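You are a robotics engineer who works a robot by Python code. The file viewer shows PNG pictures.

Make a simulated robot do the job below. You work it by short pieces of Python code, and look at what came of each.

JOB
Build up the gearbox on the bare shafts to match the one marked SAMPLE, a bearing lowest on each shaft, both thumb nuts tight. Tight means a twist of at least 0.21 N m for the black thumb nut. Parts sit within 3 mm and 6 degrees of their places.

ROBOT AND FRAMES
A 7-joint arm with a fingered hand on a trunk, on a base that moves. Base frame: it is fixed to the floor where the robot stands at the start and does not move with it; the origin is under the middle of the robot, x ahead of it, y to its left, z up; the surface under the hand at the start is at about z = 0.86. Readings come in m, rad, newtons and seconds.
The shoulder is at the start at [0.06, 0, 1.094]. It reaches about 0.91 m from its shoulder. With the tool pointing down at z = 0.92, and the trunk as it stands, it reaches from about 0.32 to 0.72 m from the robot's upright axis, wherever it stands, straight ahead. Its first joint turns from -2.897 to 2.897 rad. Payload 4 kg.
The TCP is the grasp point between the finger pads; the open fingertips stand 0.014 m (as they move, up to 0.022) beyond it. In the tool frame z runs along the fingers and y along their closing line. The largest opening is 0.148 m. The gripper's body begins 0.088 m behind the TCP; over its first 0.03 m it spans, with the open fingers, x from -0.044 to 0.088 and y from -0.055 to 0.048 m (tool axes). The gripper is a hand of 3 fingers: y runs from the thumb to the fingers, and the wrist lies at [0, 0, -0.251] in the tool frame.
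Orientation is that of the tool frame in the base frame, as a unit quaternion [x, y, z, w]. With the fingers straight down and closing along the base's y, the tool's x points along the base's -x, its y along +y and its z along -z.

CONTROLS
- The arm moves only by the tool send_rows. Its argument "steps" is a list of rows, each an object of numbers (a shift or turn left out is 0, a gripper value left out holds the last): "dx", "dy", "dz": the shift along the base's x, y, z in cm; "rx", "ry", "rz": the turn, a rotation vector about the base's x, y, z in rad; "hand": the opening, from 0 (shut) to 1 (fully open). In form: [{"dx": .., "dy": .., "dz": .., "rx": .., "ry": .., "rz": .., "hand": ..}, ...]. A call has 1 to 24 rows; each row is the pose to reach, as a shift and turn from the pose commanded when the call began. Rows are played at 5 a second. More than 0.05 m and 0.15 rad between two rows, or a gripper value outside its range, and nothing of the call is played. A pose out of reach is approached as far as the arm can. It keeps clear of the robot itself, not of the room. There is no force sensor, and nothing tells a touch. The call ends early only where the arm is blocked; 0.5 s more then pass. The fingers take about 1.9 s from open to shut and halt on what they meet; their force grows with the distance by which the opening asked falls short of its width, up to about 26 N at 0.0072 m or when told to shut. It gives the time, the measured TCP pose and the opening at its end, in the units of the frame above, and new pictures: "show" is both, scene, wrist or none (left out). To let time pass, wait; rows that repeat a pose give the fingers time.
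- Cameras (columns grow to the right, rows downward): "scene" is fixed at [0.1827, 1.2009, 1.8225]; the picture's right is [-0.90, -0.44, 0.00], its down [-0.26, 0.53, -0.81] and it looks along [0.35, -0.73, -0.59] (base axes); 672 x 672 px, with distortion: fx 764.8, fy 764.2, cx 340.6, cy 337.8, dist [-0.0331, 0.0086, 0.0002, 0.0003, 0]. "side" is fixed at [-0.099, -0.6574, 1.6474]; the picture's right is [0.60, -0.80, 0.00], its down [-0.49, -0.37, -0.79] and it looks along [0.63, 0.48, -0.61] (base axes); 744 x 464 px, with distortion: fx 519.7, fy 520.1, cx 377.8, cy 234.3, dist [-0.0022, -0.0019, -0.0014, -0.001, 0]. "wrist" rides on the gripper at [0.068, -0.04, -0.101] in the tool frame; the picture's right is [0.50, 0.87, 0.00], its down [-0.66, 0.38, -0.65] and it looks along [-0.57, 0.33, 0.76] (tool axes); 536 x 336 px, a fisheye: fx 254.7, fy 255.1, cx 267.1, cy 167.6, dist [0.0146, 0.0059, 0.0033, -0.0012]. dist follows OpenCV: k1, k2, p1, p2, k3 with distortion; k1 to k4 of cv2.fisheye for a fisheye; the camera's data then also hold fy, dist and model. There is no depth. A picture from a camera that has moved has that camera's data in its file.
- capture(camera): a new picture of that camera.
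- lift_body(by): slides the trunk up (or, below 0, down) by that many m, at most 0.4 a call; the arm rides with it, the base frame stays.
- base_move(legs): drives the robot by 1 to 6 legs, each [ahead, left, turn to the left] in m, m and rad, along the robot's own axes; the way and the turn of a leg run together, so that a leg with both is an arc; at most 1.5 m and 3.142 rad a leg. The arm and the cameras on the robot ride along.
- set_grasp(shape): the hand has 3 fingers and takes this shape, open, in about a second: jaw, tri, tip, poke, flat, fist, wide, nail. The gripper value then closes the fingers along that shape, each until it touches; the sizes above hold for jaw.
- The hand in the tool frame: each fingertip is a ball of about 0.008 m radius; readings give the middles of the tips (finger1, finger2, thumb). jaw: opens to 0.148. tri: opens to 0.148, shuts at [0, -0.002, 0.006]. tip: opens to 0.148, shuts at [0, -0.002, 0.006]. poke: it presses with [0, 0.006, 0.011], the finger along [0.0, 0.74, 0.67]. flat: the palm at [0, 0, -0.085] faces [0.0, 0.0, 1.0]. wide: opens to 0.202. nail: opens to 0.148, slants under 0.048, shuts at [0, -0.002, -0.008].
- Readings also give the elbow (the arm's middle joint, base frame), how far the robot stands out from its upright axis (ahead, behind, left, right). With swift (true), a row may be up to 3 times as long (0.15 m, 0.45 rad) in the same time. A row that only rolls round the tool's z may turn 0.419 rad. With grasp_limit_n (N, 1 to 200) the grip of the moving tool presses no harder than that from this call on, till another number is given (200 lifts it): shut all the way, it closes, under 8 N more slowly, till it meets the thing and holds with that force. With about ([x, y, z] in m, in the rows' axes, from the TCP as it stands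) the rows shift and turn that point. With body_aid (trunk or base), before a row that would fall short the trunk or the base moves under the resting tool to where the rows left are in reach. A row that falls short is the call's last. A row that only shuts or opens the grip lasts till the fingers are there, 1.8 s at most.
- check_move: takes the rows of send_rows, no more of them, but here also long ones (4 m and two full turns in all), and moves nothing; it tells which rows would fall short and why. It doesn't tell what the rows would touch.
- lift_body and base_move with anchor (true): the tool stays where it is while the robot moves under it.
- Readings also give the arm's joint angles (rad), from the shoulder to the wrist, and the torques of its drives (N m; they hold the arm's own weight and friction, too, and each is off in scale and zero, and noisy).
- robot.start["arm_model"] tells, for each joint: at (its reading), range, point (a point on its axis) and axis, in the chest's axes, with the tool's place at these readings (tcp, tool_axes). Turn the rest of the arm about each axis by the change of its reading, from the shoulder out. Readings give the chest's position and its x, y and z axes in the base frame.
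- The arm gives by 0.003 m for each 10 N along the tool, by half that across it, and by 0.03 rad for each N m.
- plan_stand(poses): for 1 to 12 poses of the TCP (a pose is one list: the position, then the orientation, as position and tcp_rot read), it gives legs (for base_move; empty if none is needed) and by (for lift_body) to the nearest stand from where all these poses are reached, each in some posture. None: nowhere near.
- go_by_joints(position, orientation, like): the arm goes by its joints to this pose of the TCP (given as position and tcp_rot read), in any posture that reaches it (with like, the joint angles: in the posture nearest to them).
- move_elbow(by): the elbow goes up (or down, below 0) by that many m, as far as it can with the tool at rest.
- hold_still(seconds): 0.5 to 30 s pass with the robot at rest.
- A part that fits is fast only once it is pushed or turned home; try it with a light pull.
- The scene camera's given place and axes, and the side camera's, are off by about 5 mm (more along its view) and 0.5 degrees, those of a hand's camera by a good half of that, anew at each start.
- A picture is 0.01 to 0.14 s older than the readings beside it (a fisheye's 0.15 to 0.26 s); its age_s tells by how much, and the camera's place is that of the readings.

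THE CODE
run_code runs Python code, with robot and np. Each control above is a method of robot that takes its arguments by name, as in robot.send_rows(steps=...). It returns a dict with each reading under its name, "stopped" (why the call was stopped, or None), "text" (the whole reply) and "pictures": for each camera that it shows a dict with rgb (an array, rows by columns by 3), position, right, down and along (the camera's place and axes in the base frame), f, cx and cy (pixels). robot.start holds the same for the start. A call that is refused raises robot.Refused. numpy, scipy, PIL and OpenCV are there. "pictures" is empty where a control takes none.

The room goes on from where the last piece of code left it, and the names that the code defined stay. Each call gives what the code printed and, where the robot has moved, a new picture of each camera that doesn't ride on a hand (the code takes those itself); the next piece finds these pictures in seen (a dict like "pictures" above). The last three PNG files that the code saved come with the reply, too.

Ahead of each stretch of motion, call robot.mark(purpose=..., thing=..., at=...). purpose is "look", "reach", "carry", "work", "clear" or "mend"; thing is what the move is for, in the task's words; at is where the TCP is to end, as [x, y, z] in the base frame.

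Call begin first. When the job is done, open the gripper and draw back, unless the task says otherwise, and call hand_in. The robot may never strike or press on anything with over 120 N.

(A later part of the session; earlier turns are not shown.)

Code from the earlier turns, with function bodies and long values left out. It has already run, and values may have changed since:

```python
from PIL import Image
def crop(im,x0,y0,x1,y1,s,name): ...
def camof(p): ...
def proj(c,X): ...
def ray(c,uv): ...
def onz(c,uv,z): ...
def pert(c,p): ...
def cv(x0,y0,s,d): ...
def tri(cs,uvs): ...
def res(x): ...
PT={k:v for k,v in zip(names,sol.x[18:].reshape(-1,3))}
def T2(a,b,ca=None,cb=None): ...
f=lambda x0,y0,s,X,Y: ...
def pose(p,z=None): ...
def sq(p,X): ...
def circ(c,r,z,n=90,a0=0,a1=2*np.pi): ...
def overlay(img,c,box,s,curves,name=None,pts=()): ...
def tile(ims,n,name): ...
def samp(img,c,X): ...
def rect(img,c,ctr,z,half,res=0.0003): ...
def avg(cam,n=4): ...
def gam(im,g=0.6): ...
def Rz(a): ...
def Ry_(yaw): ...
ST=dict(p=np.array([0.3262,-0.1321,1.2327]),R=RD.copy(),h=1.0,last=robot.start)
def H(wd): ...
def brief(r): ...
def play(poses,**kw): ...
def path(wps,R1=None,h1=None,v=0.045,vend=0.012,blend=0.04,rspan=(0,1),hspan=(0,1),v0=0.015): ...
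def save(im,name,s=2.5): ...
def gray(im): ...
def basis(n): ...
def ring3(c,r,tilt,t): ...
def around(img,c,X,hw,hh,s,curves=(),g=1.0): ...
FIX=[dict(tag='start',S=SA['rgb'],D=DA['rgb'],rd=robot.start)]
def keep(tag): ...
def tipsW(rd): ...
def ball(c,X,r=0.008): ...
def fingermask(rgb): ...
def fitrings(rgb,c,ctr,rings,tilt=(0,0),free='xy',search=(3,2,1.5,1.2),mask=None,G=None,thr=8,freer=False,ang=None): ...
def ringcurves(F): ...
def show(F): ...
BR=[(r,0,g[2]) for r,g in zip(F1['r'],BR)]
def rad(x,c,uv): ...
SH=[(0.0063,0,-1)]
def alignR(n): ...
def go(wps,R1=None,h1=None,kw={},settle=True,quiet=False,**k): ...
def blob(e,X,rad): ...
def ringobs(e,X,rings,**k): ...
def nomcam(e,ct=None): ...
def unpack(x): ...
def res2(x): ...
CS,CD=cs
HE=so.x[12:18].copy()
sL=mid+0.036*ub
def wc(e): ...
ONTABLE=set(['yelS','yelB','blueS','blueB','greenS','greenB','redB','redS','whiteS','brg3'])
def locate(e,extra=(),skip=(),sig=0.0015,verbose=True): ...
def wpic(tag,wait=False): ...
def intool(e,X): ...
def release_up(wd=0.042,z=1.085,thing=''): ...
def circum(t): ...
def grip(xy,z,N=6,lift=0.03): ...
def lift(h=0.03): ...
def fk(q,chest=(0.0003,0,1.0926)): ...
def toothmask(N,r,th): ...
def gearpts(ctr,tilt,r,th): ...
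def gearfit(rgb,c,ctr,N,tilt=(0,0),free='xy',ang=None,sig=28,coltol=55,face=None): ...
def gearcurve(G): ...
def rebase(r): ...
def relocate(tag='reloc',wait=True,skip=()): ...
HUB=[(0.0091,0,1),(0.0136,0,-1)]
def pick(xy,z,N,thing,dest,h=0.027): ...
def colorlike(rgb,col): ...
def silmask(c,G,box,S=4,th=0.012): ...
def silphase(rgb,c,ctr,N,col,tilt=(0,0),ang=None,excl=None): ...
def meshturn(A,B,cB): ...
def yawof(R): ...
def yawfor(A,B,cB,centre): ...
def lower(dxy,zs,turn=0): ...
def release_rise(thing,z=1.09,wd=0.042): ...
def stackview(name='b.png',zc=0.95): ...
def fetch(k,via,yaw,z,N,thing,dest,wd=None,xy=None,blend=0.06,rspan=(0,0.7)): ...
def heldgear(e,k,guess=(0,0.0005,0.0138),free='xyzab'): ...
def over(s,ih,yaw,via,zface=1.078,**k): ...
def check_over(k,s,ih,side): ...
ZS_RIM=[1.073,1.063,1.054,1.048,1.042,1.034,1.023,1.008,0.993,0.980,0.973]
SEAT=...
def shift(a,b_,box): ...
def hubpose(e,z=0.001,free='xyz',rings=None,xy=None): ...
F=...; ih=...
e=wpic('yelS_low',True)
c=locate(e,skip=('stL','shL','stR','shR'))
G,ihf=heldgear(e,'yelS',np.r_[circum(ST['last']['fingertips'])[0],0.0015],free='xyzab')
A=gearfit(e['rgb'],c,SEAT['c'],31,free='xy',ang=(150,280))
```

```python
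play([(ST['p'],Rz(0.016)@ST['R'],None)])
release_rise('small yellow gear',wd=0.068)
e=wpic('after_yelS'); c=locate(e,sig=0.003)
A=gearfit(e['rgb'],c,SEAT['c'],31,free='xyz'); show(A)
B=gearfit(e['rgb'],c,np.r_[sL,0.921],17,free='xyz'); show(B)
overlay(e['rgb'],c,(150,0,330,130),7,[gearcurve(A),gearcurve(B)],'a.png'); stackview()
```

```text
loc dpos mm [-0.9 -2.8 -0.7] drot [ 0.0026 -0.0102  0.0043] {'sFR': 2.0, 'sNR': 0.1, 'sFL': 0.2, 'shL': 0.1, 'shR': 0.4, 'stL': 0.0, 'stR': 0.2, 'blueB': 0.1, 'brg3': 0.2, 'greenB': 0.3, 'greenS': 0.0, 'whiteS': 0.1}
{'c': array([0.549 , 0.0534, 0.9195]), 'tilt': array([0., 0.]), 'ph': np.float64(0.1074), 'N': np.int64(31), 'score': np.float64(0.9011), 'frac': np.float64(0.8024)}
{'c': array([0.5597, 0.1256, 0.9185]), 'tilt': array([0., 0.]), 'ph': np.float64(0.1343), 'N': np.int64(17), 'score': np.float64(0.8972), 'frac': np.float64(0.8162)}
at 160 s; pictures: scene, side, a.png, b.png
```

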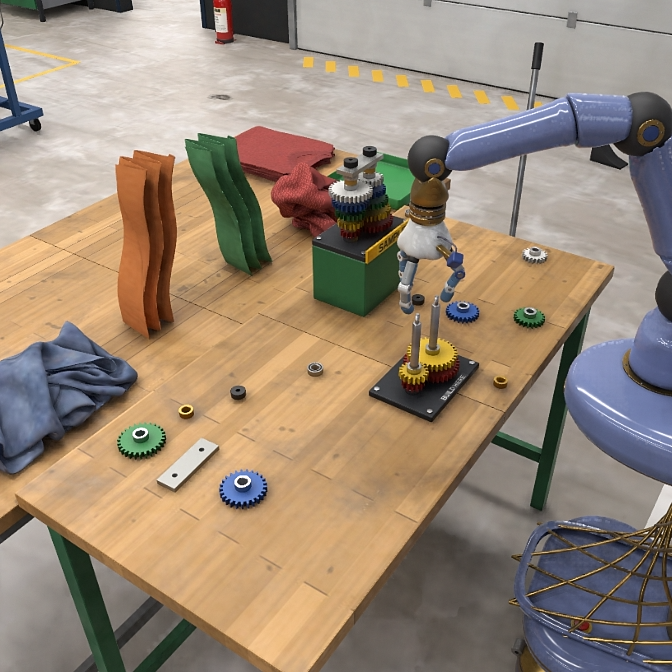

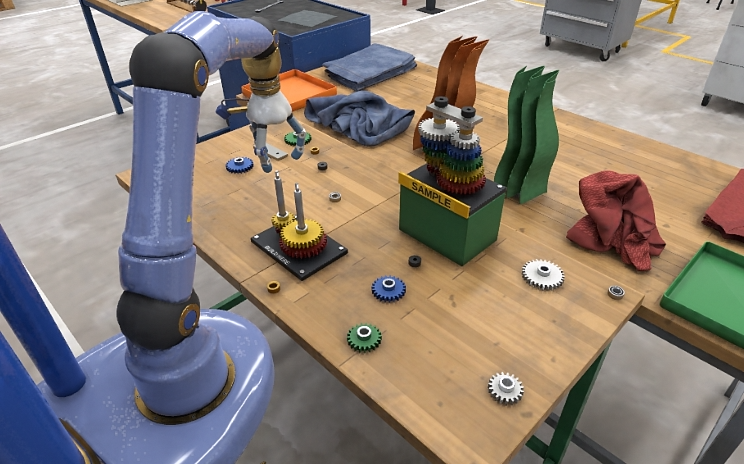

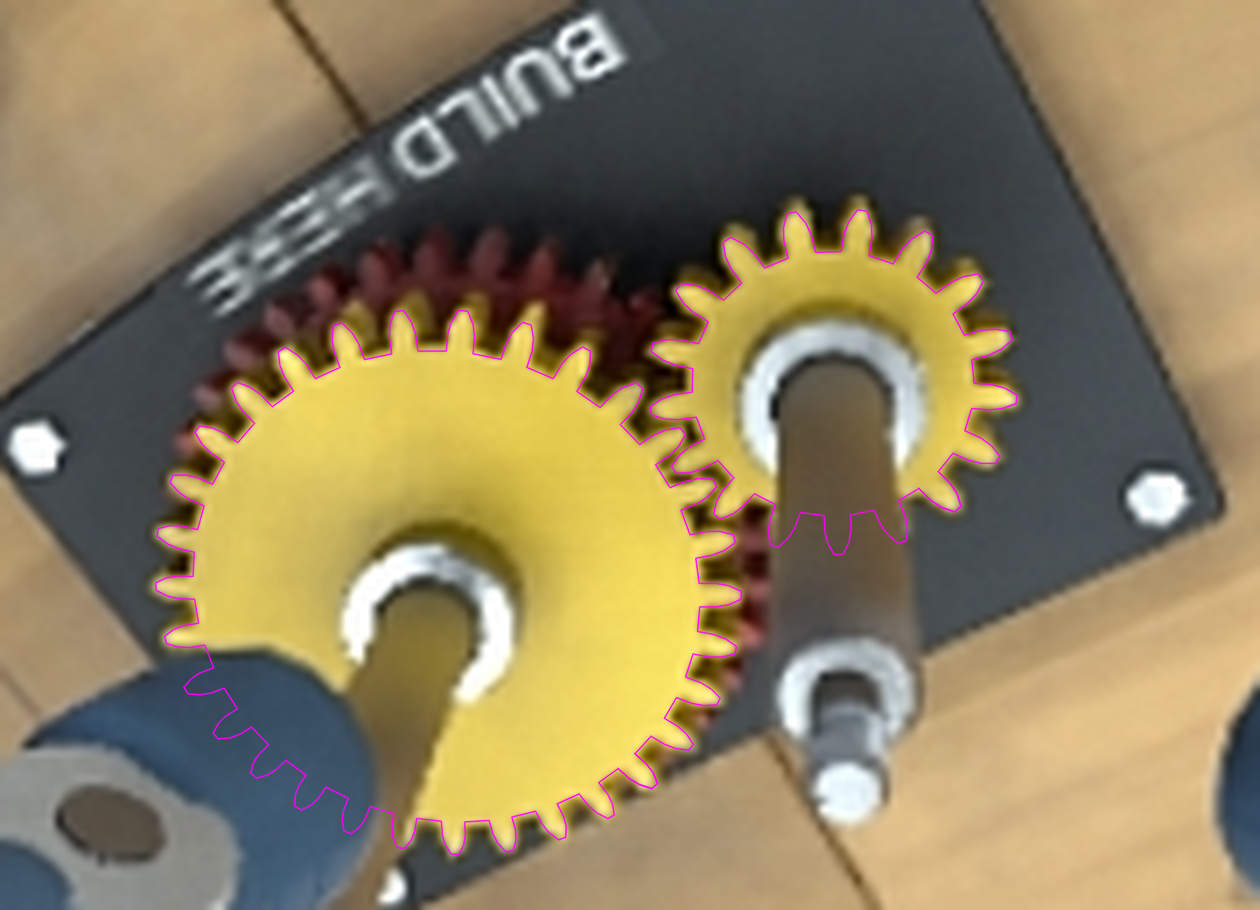

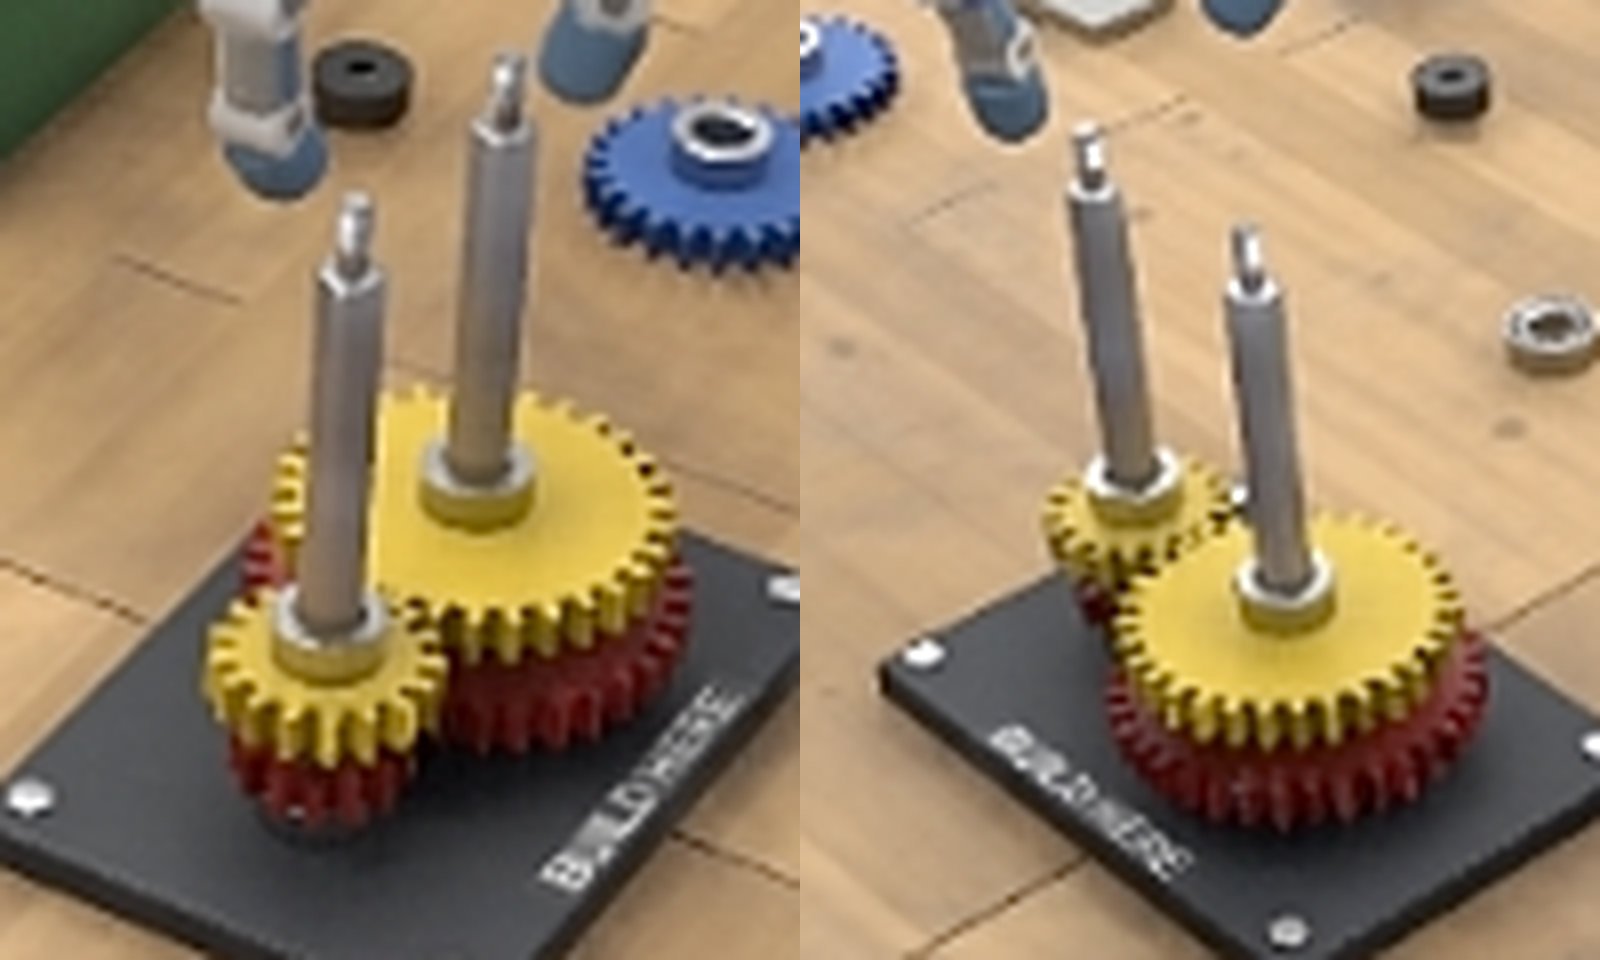

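```python
OFF=np.array([0.0,-0.0012,0.0005])
def fetch(k,via,yaw,z,N,thing,dest,wd=None,xy=None,blend=0.06,rspan=(0,0.7),wmin=0.015,hspan=(0,1),R1=None):
    xy=(PT[k][:2] if xy is None else np.array(xy))-OFF[:2]; z=z-OFF[2]
    robot.mark(purpose='reach',thing=thing,at=[float(xy[0]),float(xy[1]),float(z)])
    ps=path(list(via)+[[xy[0],xy[1],z+0.10],[xy[0],xy[1],z]],Ry_(yaw) if R1 is None else R1,None if wd is None else H(wd),blend=blend,rspan=rspan,v0=0.02,vend=0.007,hspan=hspan)
    l=ps[-1]; r=play(ps+[(l[0],l[1],None),(l[0],l[1],0.0)]+[(l[0],l[1],None)]*3,grasp_limit_n=N); brief(r)
    if r['gripper_width']<wmin: raise RuntimeError('missed')
    ONTABLE.discard(k); return wpic(k+'_grip')
def liftoff(k,thing,dest,wmin=0.015,zs=(0.002,0.005,0.011,0.021,0.033,0.04)):
    robot.mark(purpose='carry',thing=thing,at=[float(v) for v in dest])
    p0=ST['p'].copy()
    r=play([(p0+[0,0,x],ST['R'],None) for x in zs]); brief(r); print('circum',circum(r['fingertips']))
    if r['gripper_width']<wmin: raise RuntimeError('lost')
    return wpic(k+'_lift')
def rimpose(e,k):
    F,ih=hubpose(e,z=-0.011,free='xyz'); G,ihf=heldgear(e,k,ih+[0,0,0.012],free='xyzab'); return F,G,ihf
e0=fetch('greenS',[[0.52,-0.02,1.09]],-60,0.8748,200,'small green gear',[*sL,0.973],wd=0.081,wmin=0.05)
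e=liftoff('greenS','small green gear onto the left shaft',[*sL,0.973],wmin=0.05)
F,G,ihf=rimpose(e,'greenS')
overlay(e['rgb'],wc(e),(120,20,420,260),3,[gearcurve(G)]+ringcurves(F),'a.png')
```

```text
t 165.6 pos [0.4232, -0.224, 0.8739] err mm [ 0.  -0.6 -0.4] rot err [ 0.003 -0.006  0.006] w 0.0587 stopped None
   tips [[0.0312, 0.0179, 0.0044], [-0.0329, 0.0175, 0.0052], [0.0, -0.0359, 0.0053]] q [0.33, 0.349, -0.145, 2.33, 0.122, 0.466, -1.105] tq [-0.18, -10.93, -0.35, -4.76, -0.01, -0.01, 0.03] chest [0.07, -0.0788, 1.0924]
t 167.8 pos [0.4246, -0.2243, 0.915] err mm [ 1.4 -0.9  0.7] rot err [ 0.003 -0.006  0.006] w 0.0587 stopped None
   tips [[0.0326, 0.0174, 0.0046], [-0.0307, 0.0191, 0.0054], [0.0, -0.0359, 0.0053]] q [0.309, 0.239, -0.168, 2.306, 0.08, 0.599, -1.066] tq [-0.05, -10.39, -0.13, -5.44, -0.01, -0.03, 0.06] chest [0.0701, -0.0789, 1.0924]
circum (array([0.0005, 0.0004]), np.float64(0.03633430751606685))
top in hand mm [ -0.    0.6 -11.1] tilt [0. 0.] med 0.18 n 219
{'c': array([ 0.4234, -0.223 ,  0.9135]), 'tilt': array([0.0173, 0.0044]), 'ph': np.float64(0.2291), 'N': np.int64(21), 'score': np.float64(0.8225), 'frac': np.float64(1.0)}
inhand [0.0002 0.0004 0.0008]
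at 168 s; pictures: scene, side, a.png
```

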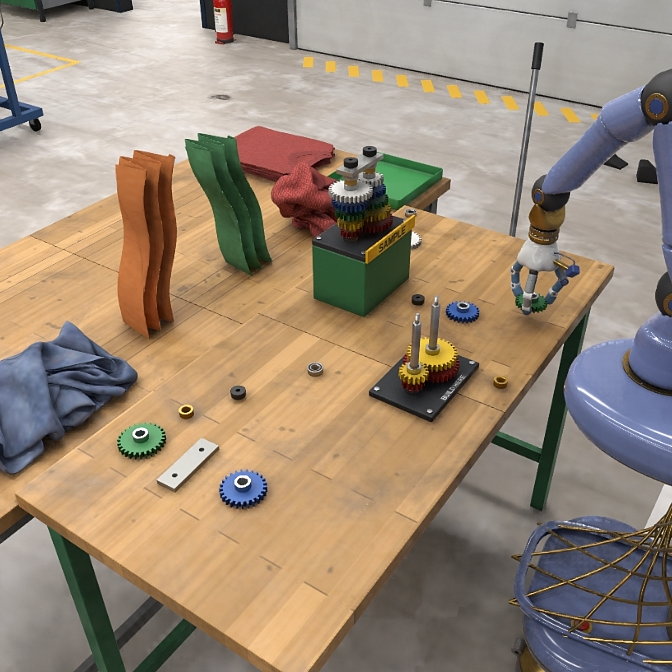

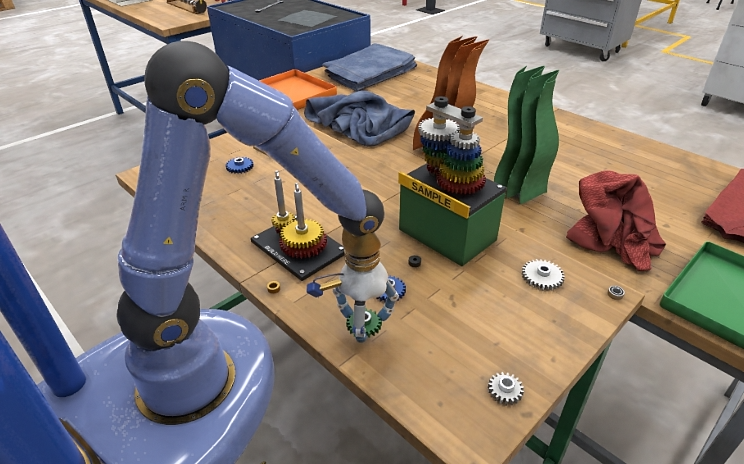

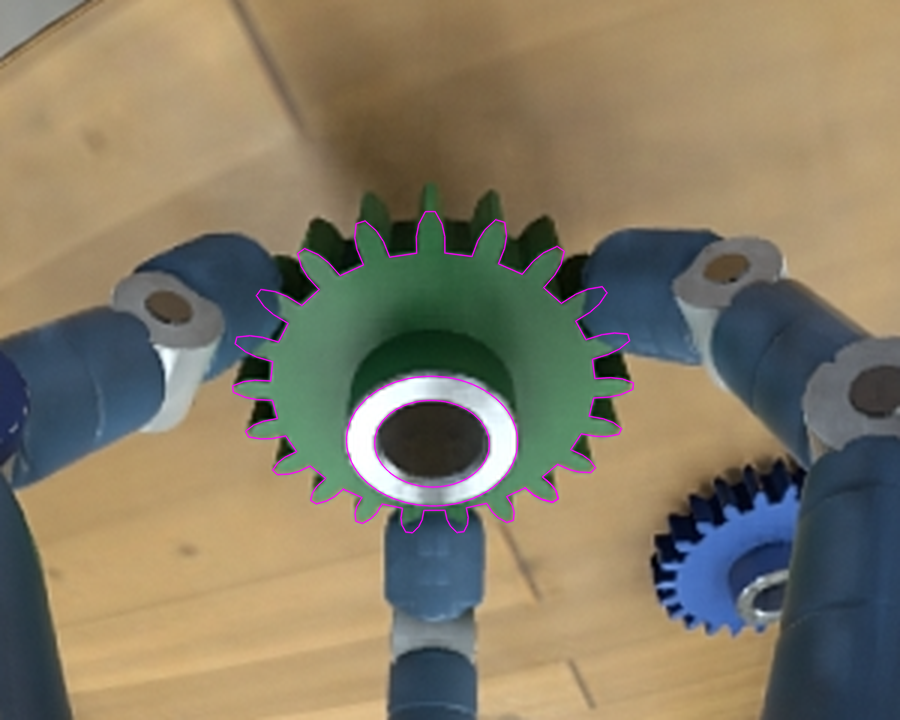

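```python
def check_rim(k,s,side):
    e=wpic(k+'_over',True); print(ST['last']['gripper_width'],ST['last']['fingertips']); c=locate(e,skip=('st'+side,'sh'+side))
    F,G,ihf=rimpose(e,k); d=(G['c'][:2]+F['c'][:2]-0.012*G['tilt'])/2-s; print('offset mm',(d*1000).round(1))
    overlay(e['rgb'],c,(100,0,440,230),3.5,[gearcurve(G)]+ringcurves(F),'a.png'); return e,c,G,ihf,d
over(sL,ihf,-60,[[0.46,-0.17,1.094]],v=0.038,v0=0.011,vend=0.011,zface=1.075,blend=0.07)
e,c,G,ihf,d=check_rim('greenS',sL,'L')
```

```text
t 171.5 pos [0.5596, 0.1278, 1.0756] err mm [1.1 0.3 0.3] rot err [ 0.002 -0.004  0.007] w 0.0581 stopped None
   tips [[0.0306, 0.0191, 0.0051], [-0.0307, 0.0191, 0.0054], [0.0001, -0.0351, 0.0046]] q [-0.284, 0.38, 0.22, 1.515, -0.086, 1.25, -0.014] tq [0.15, -15.01, 0.88, -7.7, 0.03, -0.09, -0.03] chest [0.0702, -0.0786, 1.0924]
0.0581 [[0.0306, 0.0191, 0.0051], [-0.0307, 0.0191, 0.0054], [0.0001, -0.0351, 0.0046]]
loc dpos mm [-1.  -1.5 -1.2] drot [ 0.0023 -0.0079  0.0051] {'sNR': 0.1, 'sFL': 0.2, 'stR': 1.9, 'blueB': 0.1, 'brg3': 0.1, 'greenB': 0.1, 'whiteS': 0.1}
top in hand mm [  0.5   1.  -11.5] tilt [0. 0.] med 0.2 n 218
{'c': array([0.5594, 0.1272, 1.0736]), 'tilt': array([0.0064, 0.0162]), 'ph': np.float64(0.233), 'N': np.int64(21), 'score': np.float64(0.865), 'frac': np.float64(0.8651)}
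inhand [0.0001 0.0011 0.001 ]
offset mm [0.4 0.5]
at 172 s; pictures: scene, side, a.png
```

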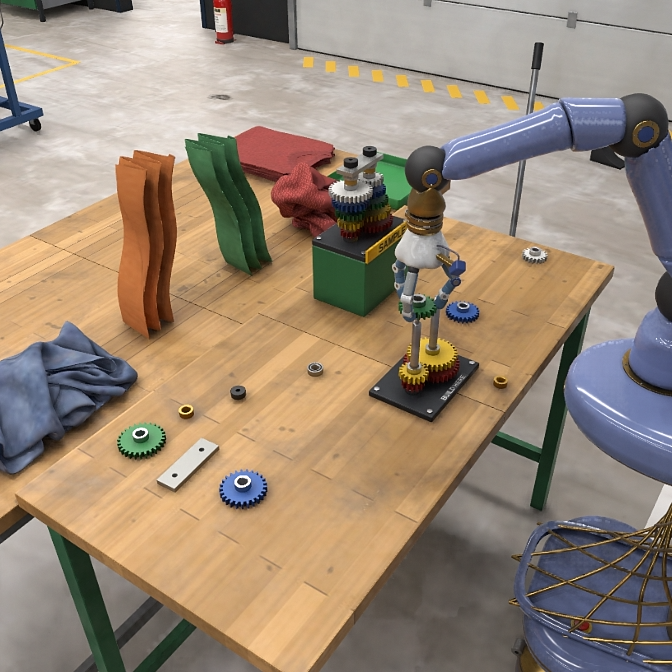

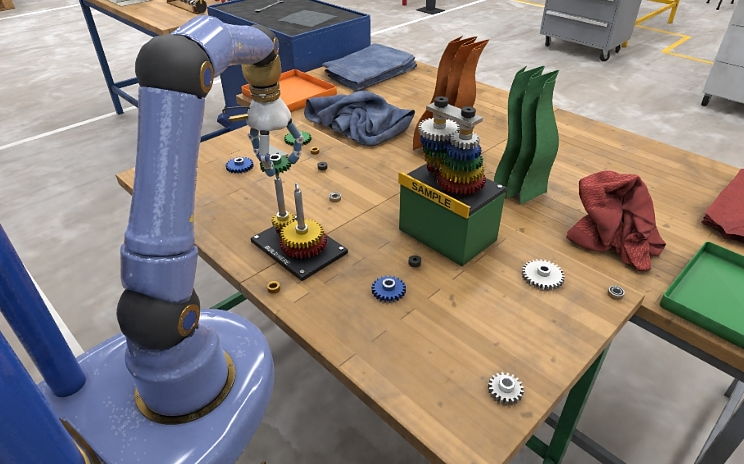

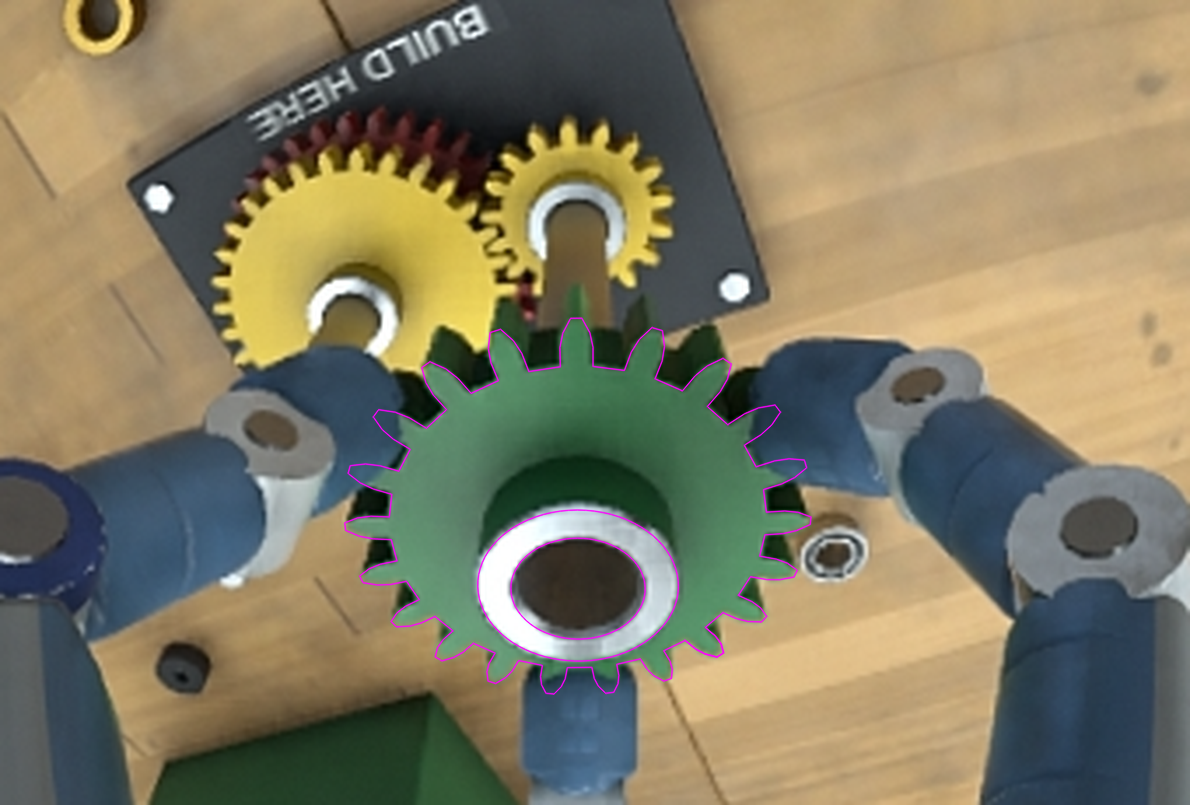

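```python
lower(-d,ZS_RIM[1:])
e=wpic('greenS_low'); G,ihf=heldgear(e,'greenS',ihf)
assert abs(ihf[2]-0.001)<0.003
release_rise('small green gear',wd=0.082)
e=wpic('after_greenS'); c=locate(e,sig=0.003)
SEAT=gearfit(e['rgb'],c,np.r_[sL,0.945],21,free='xyz'); show(SEAT)
overlay(e['rgb'],c,(150,0,330,130),5,[gearcurve(SEAT)],'a.png')
s_=robot.capture(camera='scene')['pictures']['scene']['rgb']
crop(s_,500,300,672,672,4,'b.png')
save(e0['rgb'],'c.png',2)
```

```text
t 174.3 pos [0.5583, 0.1273, 0.9734] err mm [0.3 0.3 0.4] rot err [ 0.003 -0.006  0.004] w 0.058 stopped None
   tips [[0.0306, 0.0191, 0.0051], [-0.0306, 0.0194, 0.0047], [0.0001, -0.0351, 0.0046]] q [-0.293, 0.482, 0.204, 1.695, -0.113, 0.97, 0.009] tq [-0.12, -15.54, 1.2, -7.43, 0.0, -0.44, 0.03] chest [0.07, -0.0787, 1.0924]
{'c': array([0.5589, 0.1279, 0.9722]), 'tilt': array([0.0125, 0.0127]), 'ph': np.float64(0.2306), 'N': np.int64(21), 'score': np.float64(0.8679), 'frac': np.float64(0.8472)}
inhand [0.0004 0.0012 0.0008]
loc dpos mm [-1.  -1.6 -0.3] drot [ 0.0044 -0.0084  0.0045] {'sNR': 0.2, 'sFL': 0.2, 'shL': 0.1, 'shR': 0.5, 'stL': 0.1, 'stR': 0.4, 'blueB': 0.2, 'brg3': 0.1, 'greenB': 0.5, 'whiteS': 0.2}
{'c': array([0.5589, 0.1266, 0.9464]), 'tilt': array([0., 0.]), 'ph': np.float64(0.2535), 'N': np.int64(21), 'score': np.float64(0.9393), 'frac': np.float64(0.8472)}
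at 177 s; pictures: scene, side, a.png, b.png, c.png
```

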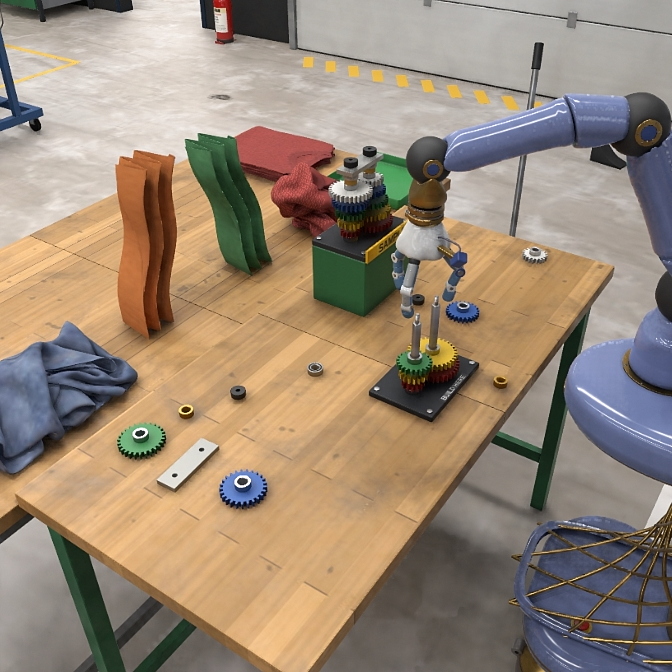

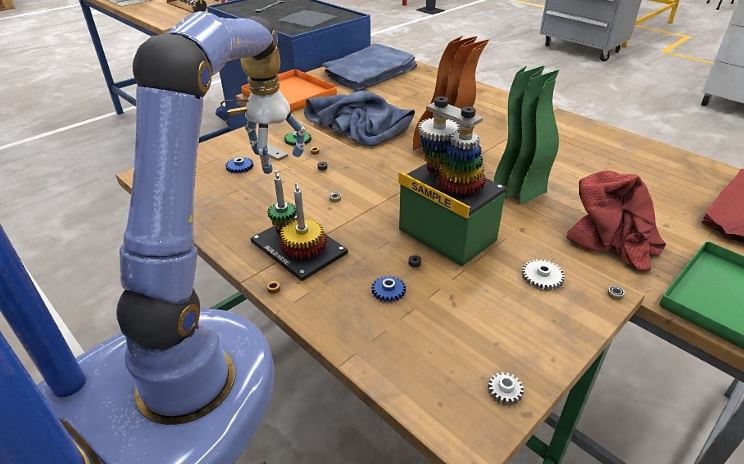

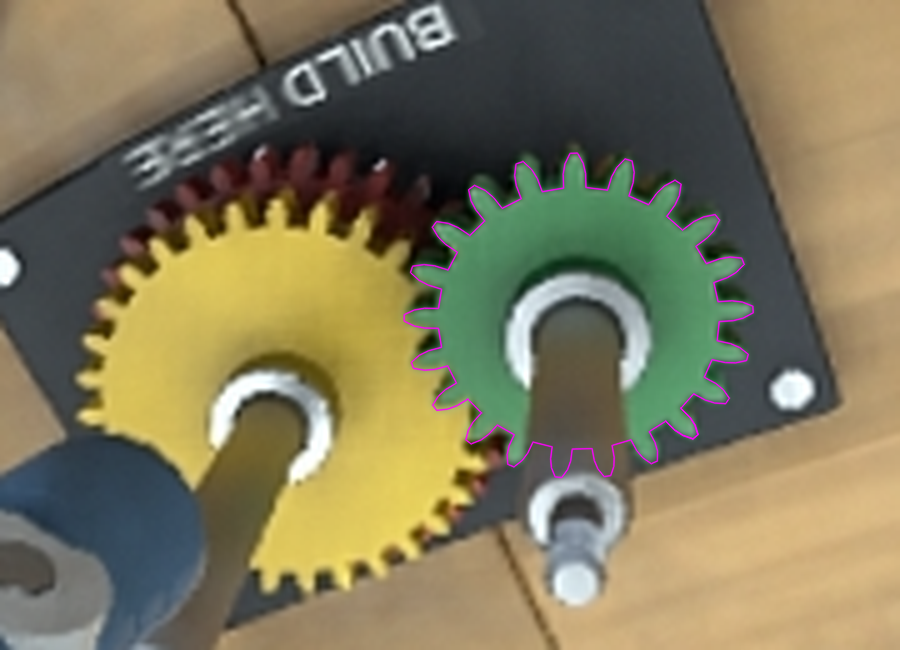

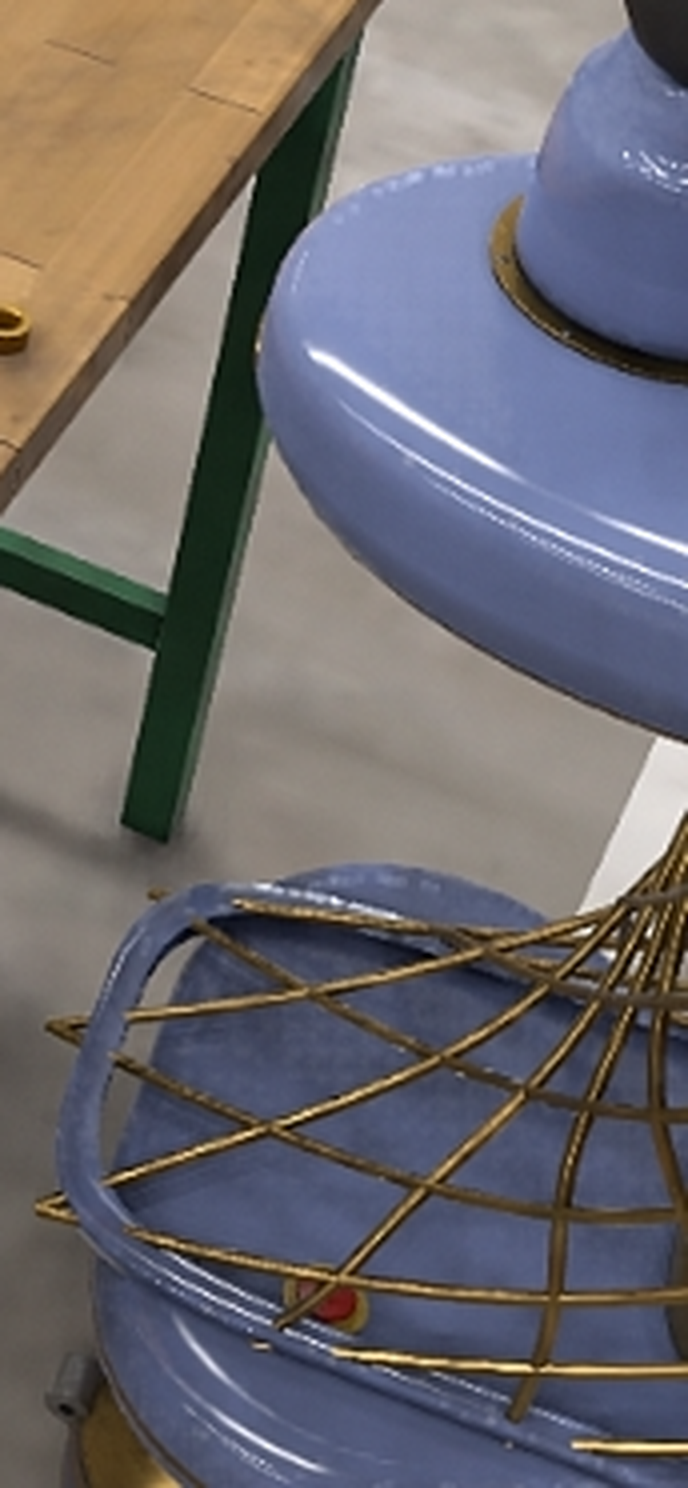

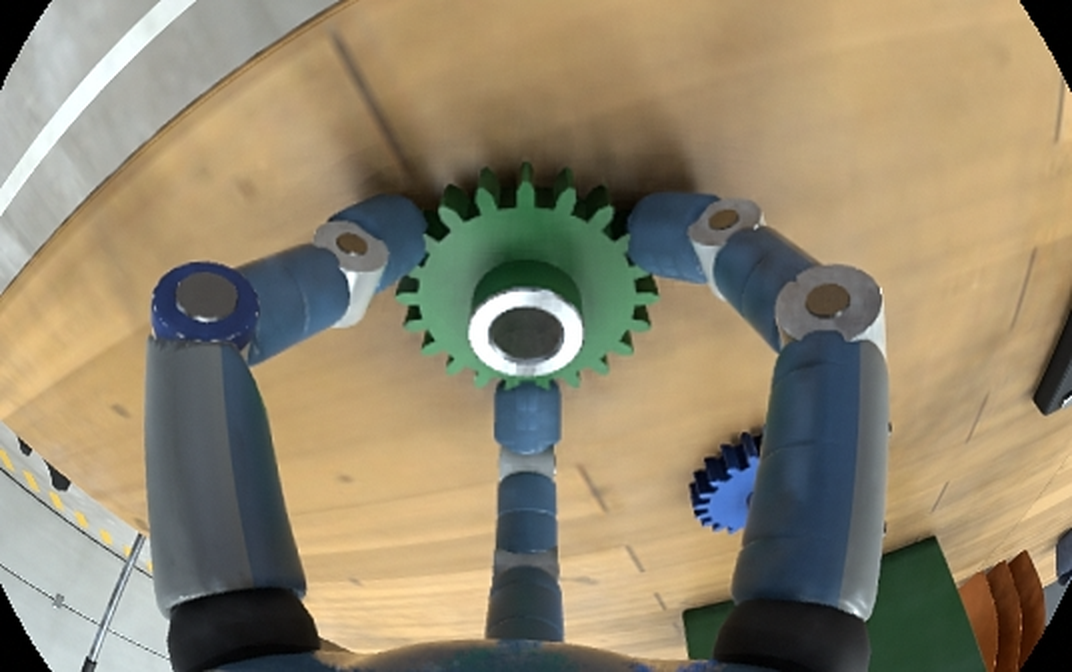

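```python
import inspect
names=['play','path','go','brief','rebase','wpic','wc','locate','fetch','liftoff','over','check_rim','lower','release_rise','rimpose','yawfor','meshturn','gearfit','hubpose','heldgear','stackview','H','Ry_','yawof','intool','fitrings','around','overlay','tile','crop','save','rect','fk','keep','shift']
print(HUB,BR,SH)
a=robot.capture(camera='scene')['pictures']['scene']; b=robot.capture(camera='side')['pictures']['side']
save(a['rgb'],'a.png',2); save(b['rgb'],'b.png',2)
```

```text
[(0.0091, 0, 1), (0.0136, 0, -1)] [(np.float64(0.009111689699559455), 0, 1), (np.float64(0.010434455736538253), 0, -1), (np.float64(0.01349414071116832), 0, 1), (np.float64(0.01555046615653899), 0, -1)] [(0.0063, 0, -1)]
at 177 s; pictures: a.png, b.png
```

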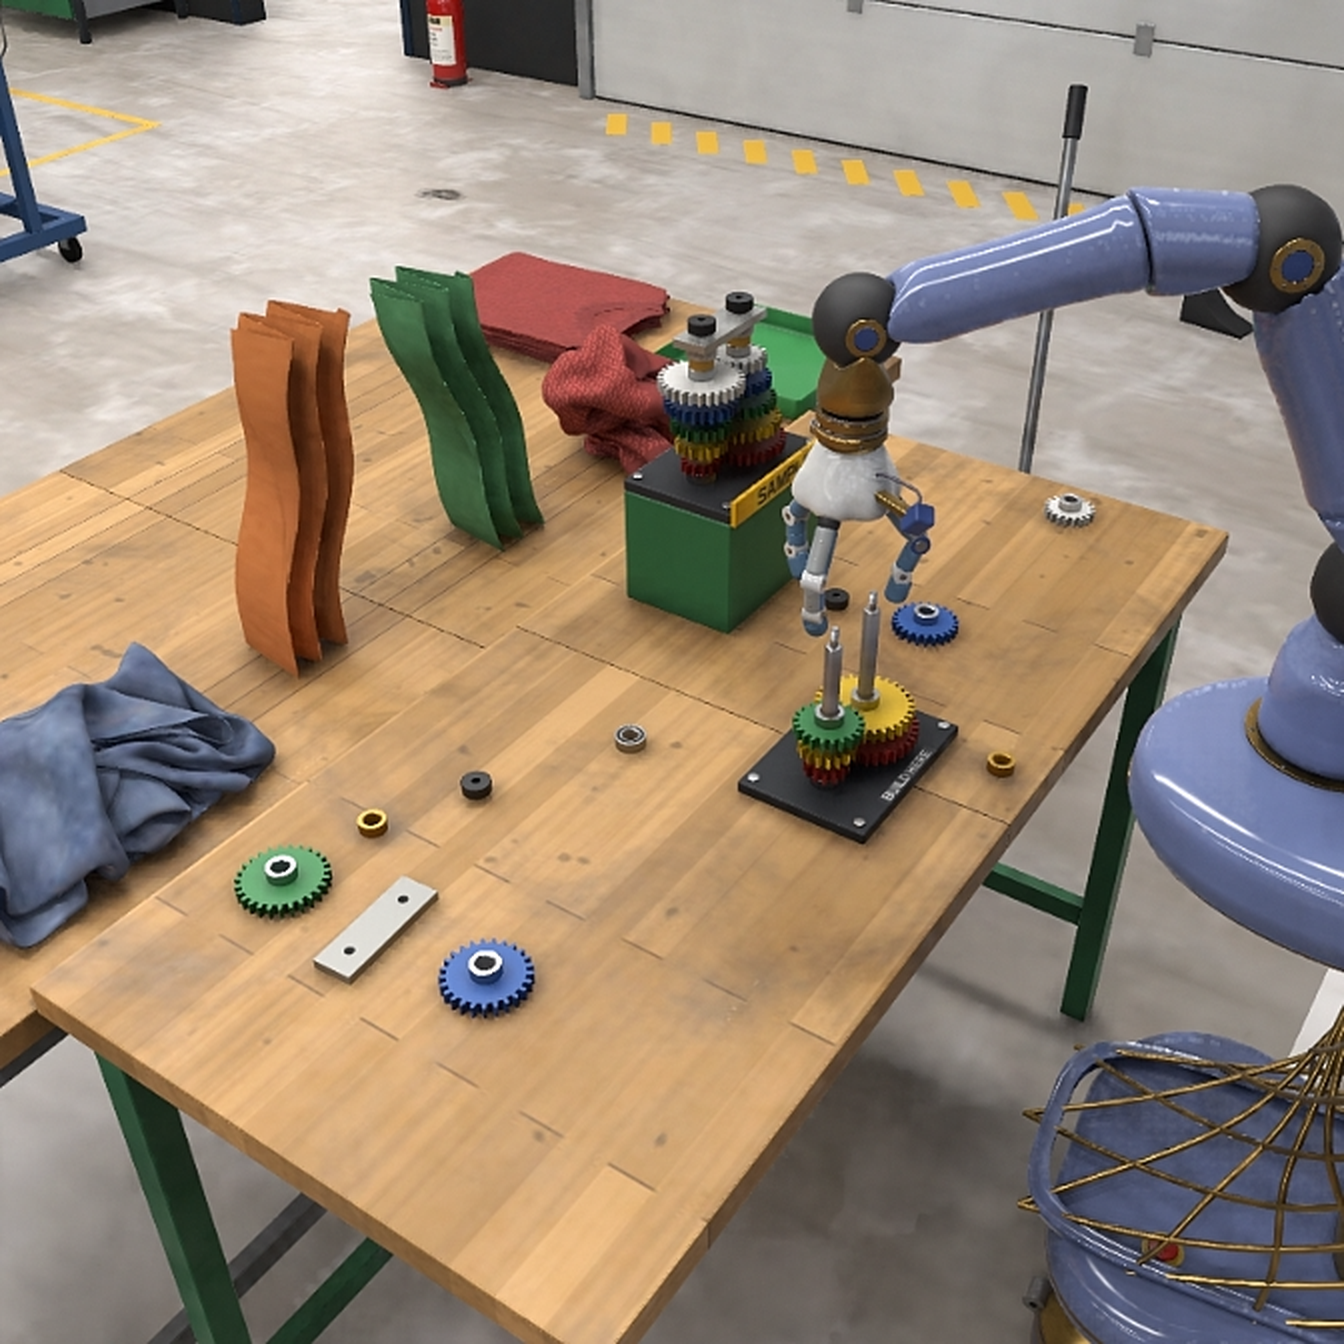

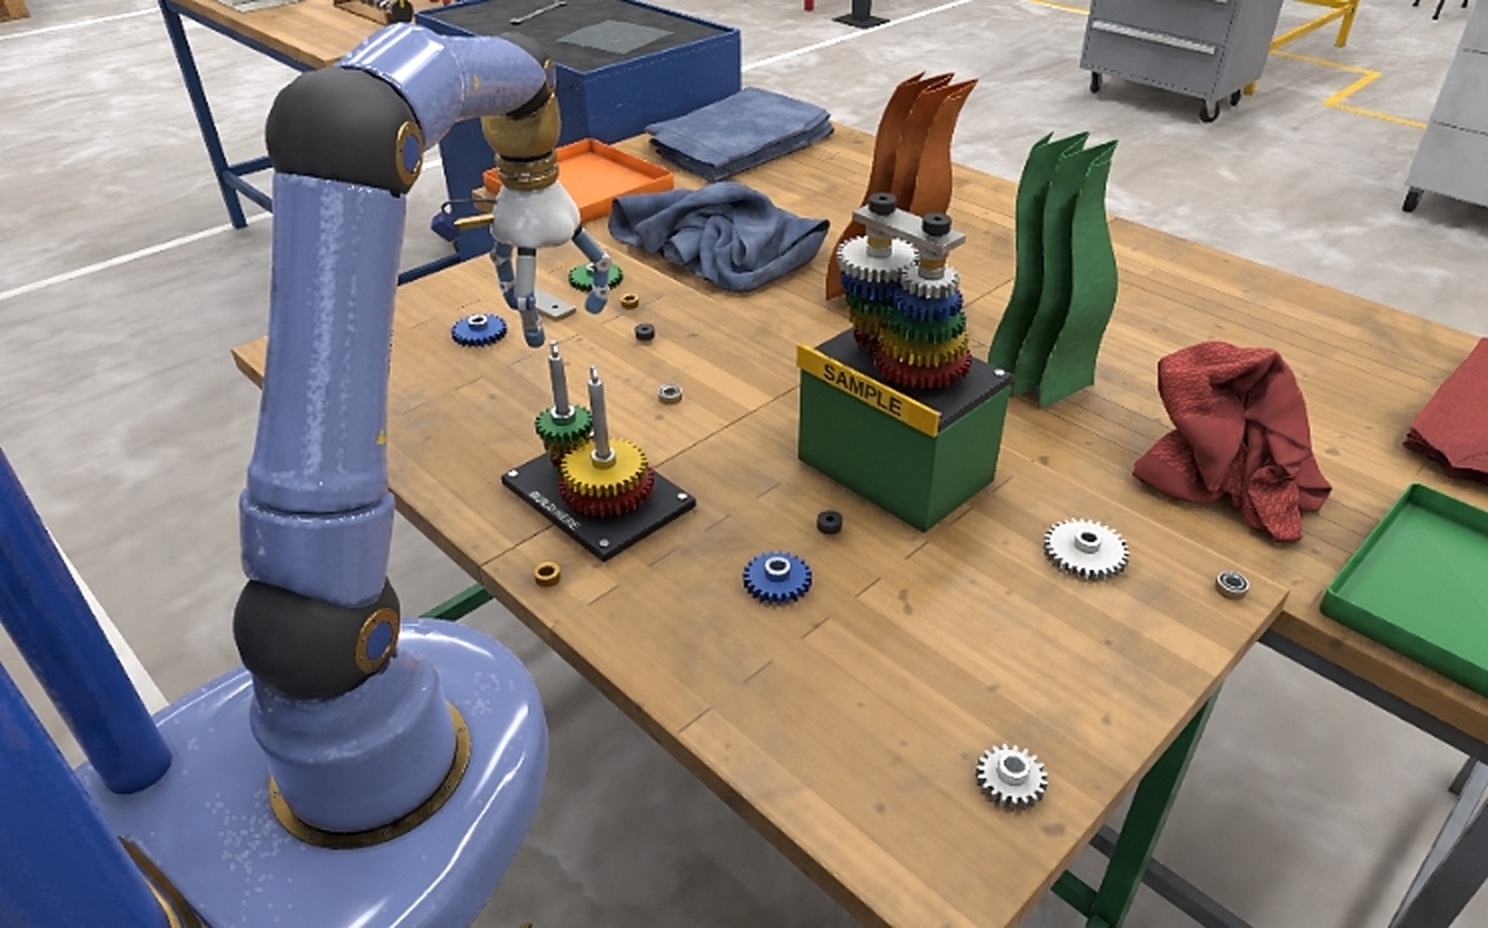

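```python
S=a['rgb']
av=np.array([0.9901,-0.1401]); bv=np.array([0.1401,0.9901])
def ab(p): return np.array([np.dot(p[:2],av),np.dot(p[:2],bv)])
def xy_(A,B): return A*av+B*bv
bx=np.array([0.0701,-0.0787])
def circ(c,r,z,n=90): t=np.linspace(0,2*np.pi,n); return np.c_[c[0]+r*np.cos(t),c[1]+r*np.sin(t),np.full(n,z)]
cur=[(circ(bx,0.30,0.0),(255,0,0)),(circ(bx,0.30,0.13),(0,255,0)),(circ(bx,0.30,0.26),(0,255,255))]
im1=overlay(gam(S,0.7),CS,(470,470,672,672),5,cur)
im2=overlay(gam(S,0.7),CS,(470,290,672,492),5,[(circ(bx+[0.055,0.037],0.175,0.817),(255,0,0)),(circ(bx+[0.055,0.037],0.175,0.877),(0,255,0)),(circ(bx+[0.055,0.037],0.175,0.937),(0,255,255))])
tile([im1,im2],2,'a.png')
im3=overlay(gam(b['rgb'],0.7),CD,(0,230,330,464),4,[(circ(bx+[0.055,0.037],0.175,0.817),(255,0,0)),(circ(bx+[0.055,0.037],0.175,0.877),(0,255,0)),(circ(bx+[0.055,0.037],0.175,0.937),(0,255,255))],'b.png')
im4=overlay(gam(S,0.7),CS,(0,470,260,672),4,[np.array([[*xy_(0.41,0.74),z] for z in np.linspace(0,0.83,10)]),np.array([[*xy_(0.91,0.74),z] for z in np.linspace(0,0.83,10)])],'c.png')
print([ (f_['tag'],f_['rd']['chest position']) for f_ in FIX][:5], len(FIX))
for k in ['greenB','blueB','blueS','whiteB','whiteS','bush1','bush2','brg3','brg4','hL','hR','nutA','nutB','shL','shR']: print(k,ab(PT[k]).round(3))
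print(robot.start['text'])
```

```text
[('start', [0.0002, -0.0, 1.0926]), ('brg2_overR', [0.0003, -0.0, 1.0926]), ('brg2_level', [0.0001, -0.0001, 1.0926]), ('lost', [0.0003, -0.0, 1.0926]), ('brg1_grip', [0.0003, -0.0001, 1.0925])] 10
greenB [0.872 0.588]
blueB [0.646 0.575]
blueS [ 0.582 -0.102]
whiteB [ 0.856 -0.312]
whiteS [ 0.547 -0.426]
bush1 [0.409 0.078]
bush2 [0.859 0.486]
brg3 [0.733 0.248]
brg4 [ 0.917 -0.454]
hL [0.759 0.62 ]
hR [0.763 0.549]
nutA [ 0.686 -0.084]
nutB [0.811 0.393]
shL [0.535 0.204]
shR [0.535 0.132]
t: 0.0
position: [0.3264, -0.1325, 1.2334]
tcp_rot: [-0.001, 1.0, 0.0, 0.001]
gripper_width: 0.1479
shape: jaw
fingertips: [[0.071, 0.0407, 0.0055], [-0.0712, 0.0415, 0.0055], [0.0002, -0.0822, 0.0067]]
joint angles: [0.483, -0.18, 0.019, 1.702, 0.003, 1.62, -2.035]
joint torques: [-0.24, -5.02, -0.08, -7.1, -0.11, 0.0, 0.06]
elbow: [0.0375, 0.0118, 1.4313]
trunk travel left (down, up): [-0.529, 0.061]
robot x, y, heading: [-0.0002, -0.0068, -0.005]
stands out: [0.409, 0.285, 0.322, 0.261]
chest position: [0.0002, -0.0, 1.0926]
chest axes: [[1.0, 0.0, 0.0], [0.0, 1.0, 0.0], [0.0, 0.0, 1.0]]
at 177 s; pictures: b.png, c.png
```

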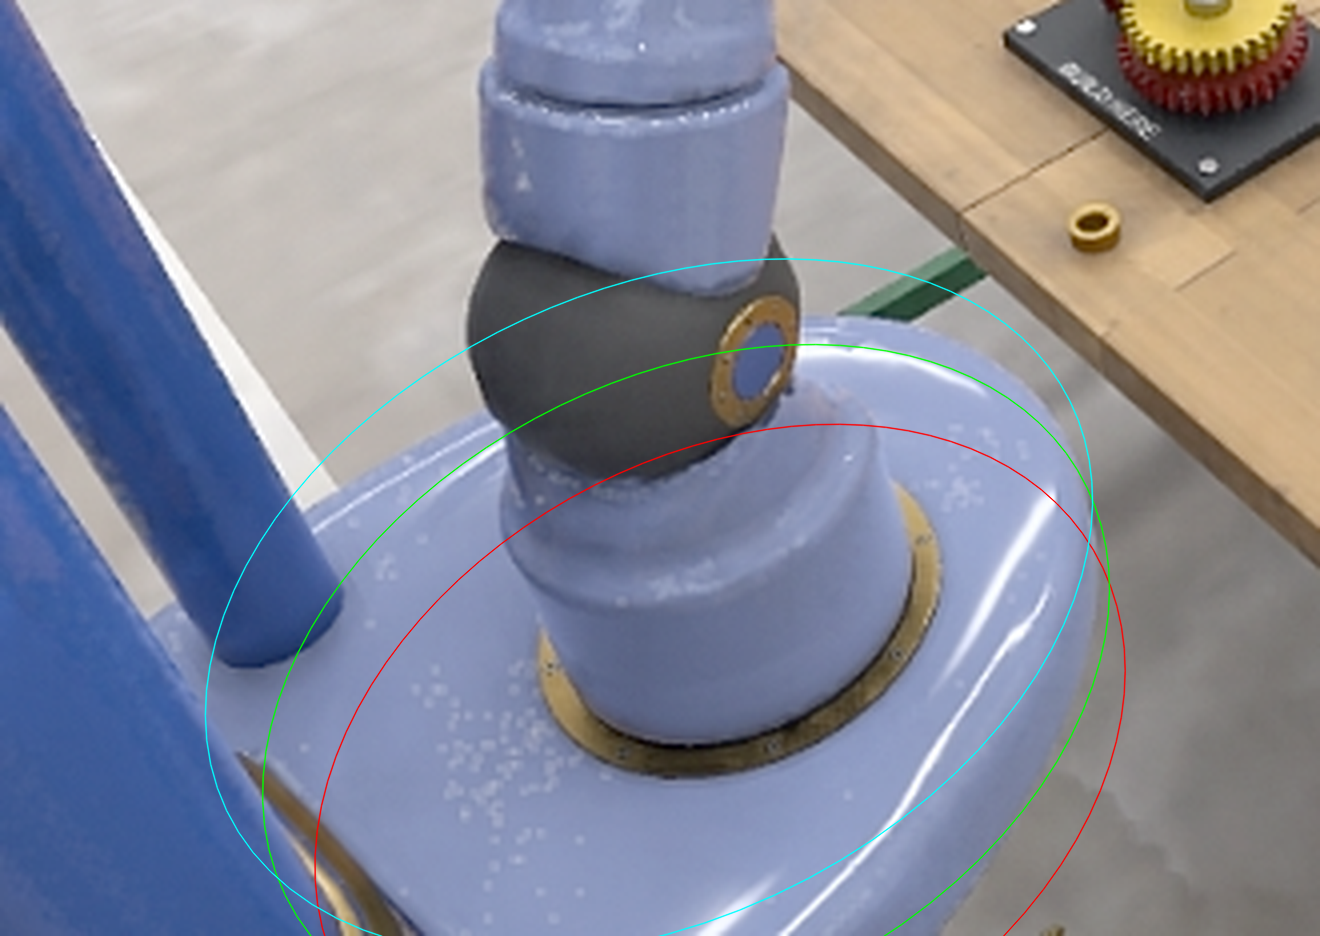

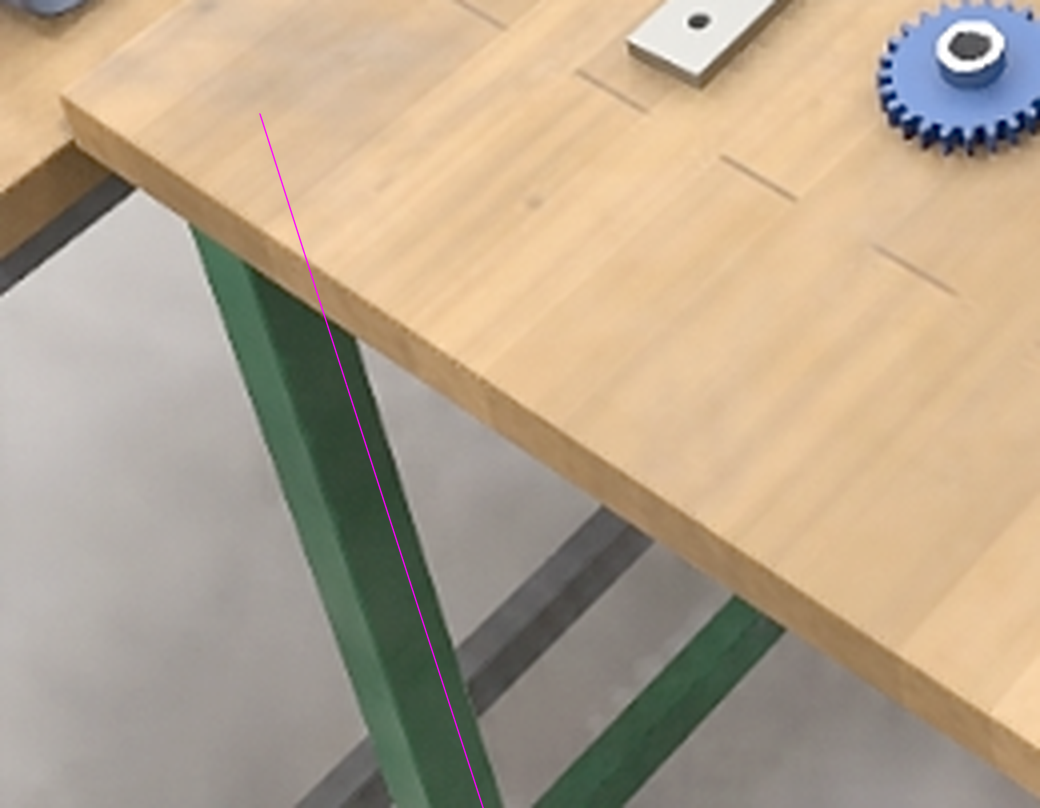

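View /tmp/a.png

```text
The path /tmp/a.png does not exist. Please provide a valid path.
```

```python
tile([im1,im2],2,'d.png')
import os; print(os.getcwd())
```

```text
/workdir/runs/start0
at 177 s; pictures: none, as the robot has not moved
```

```python
Image.fromarray(im1).save('a.png'); Image.fromarray(im2).save('b.png')
S0=FIX[0]['S']
overlay(gam(S0,0.7),CS,(470,470,672,672),5,[(circ([0,0],0.30,0.0),(255,0,0)),(circ([0,0],0.30,0.13),(0,255,0)),(circ([0,0],0.30,0.26),(0,255,255))],'c.png');
```

```text
at 177 s; pictures: a.png, b.png, c.png
```

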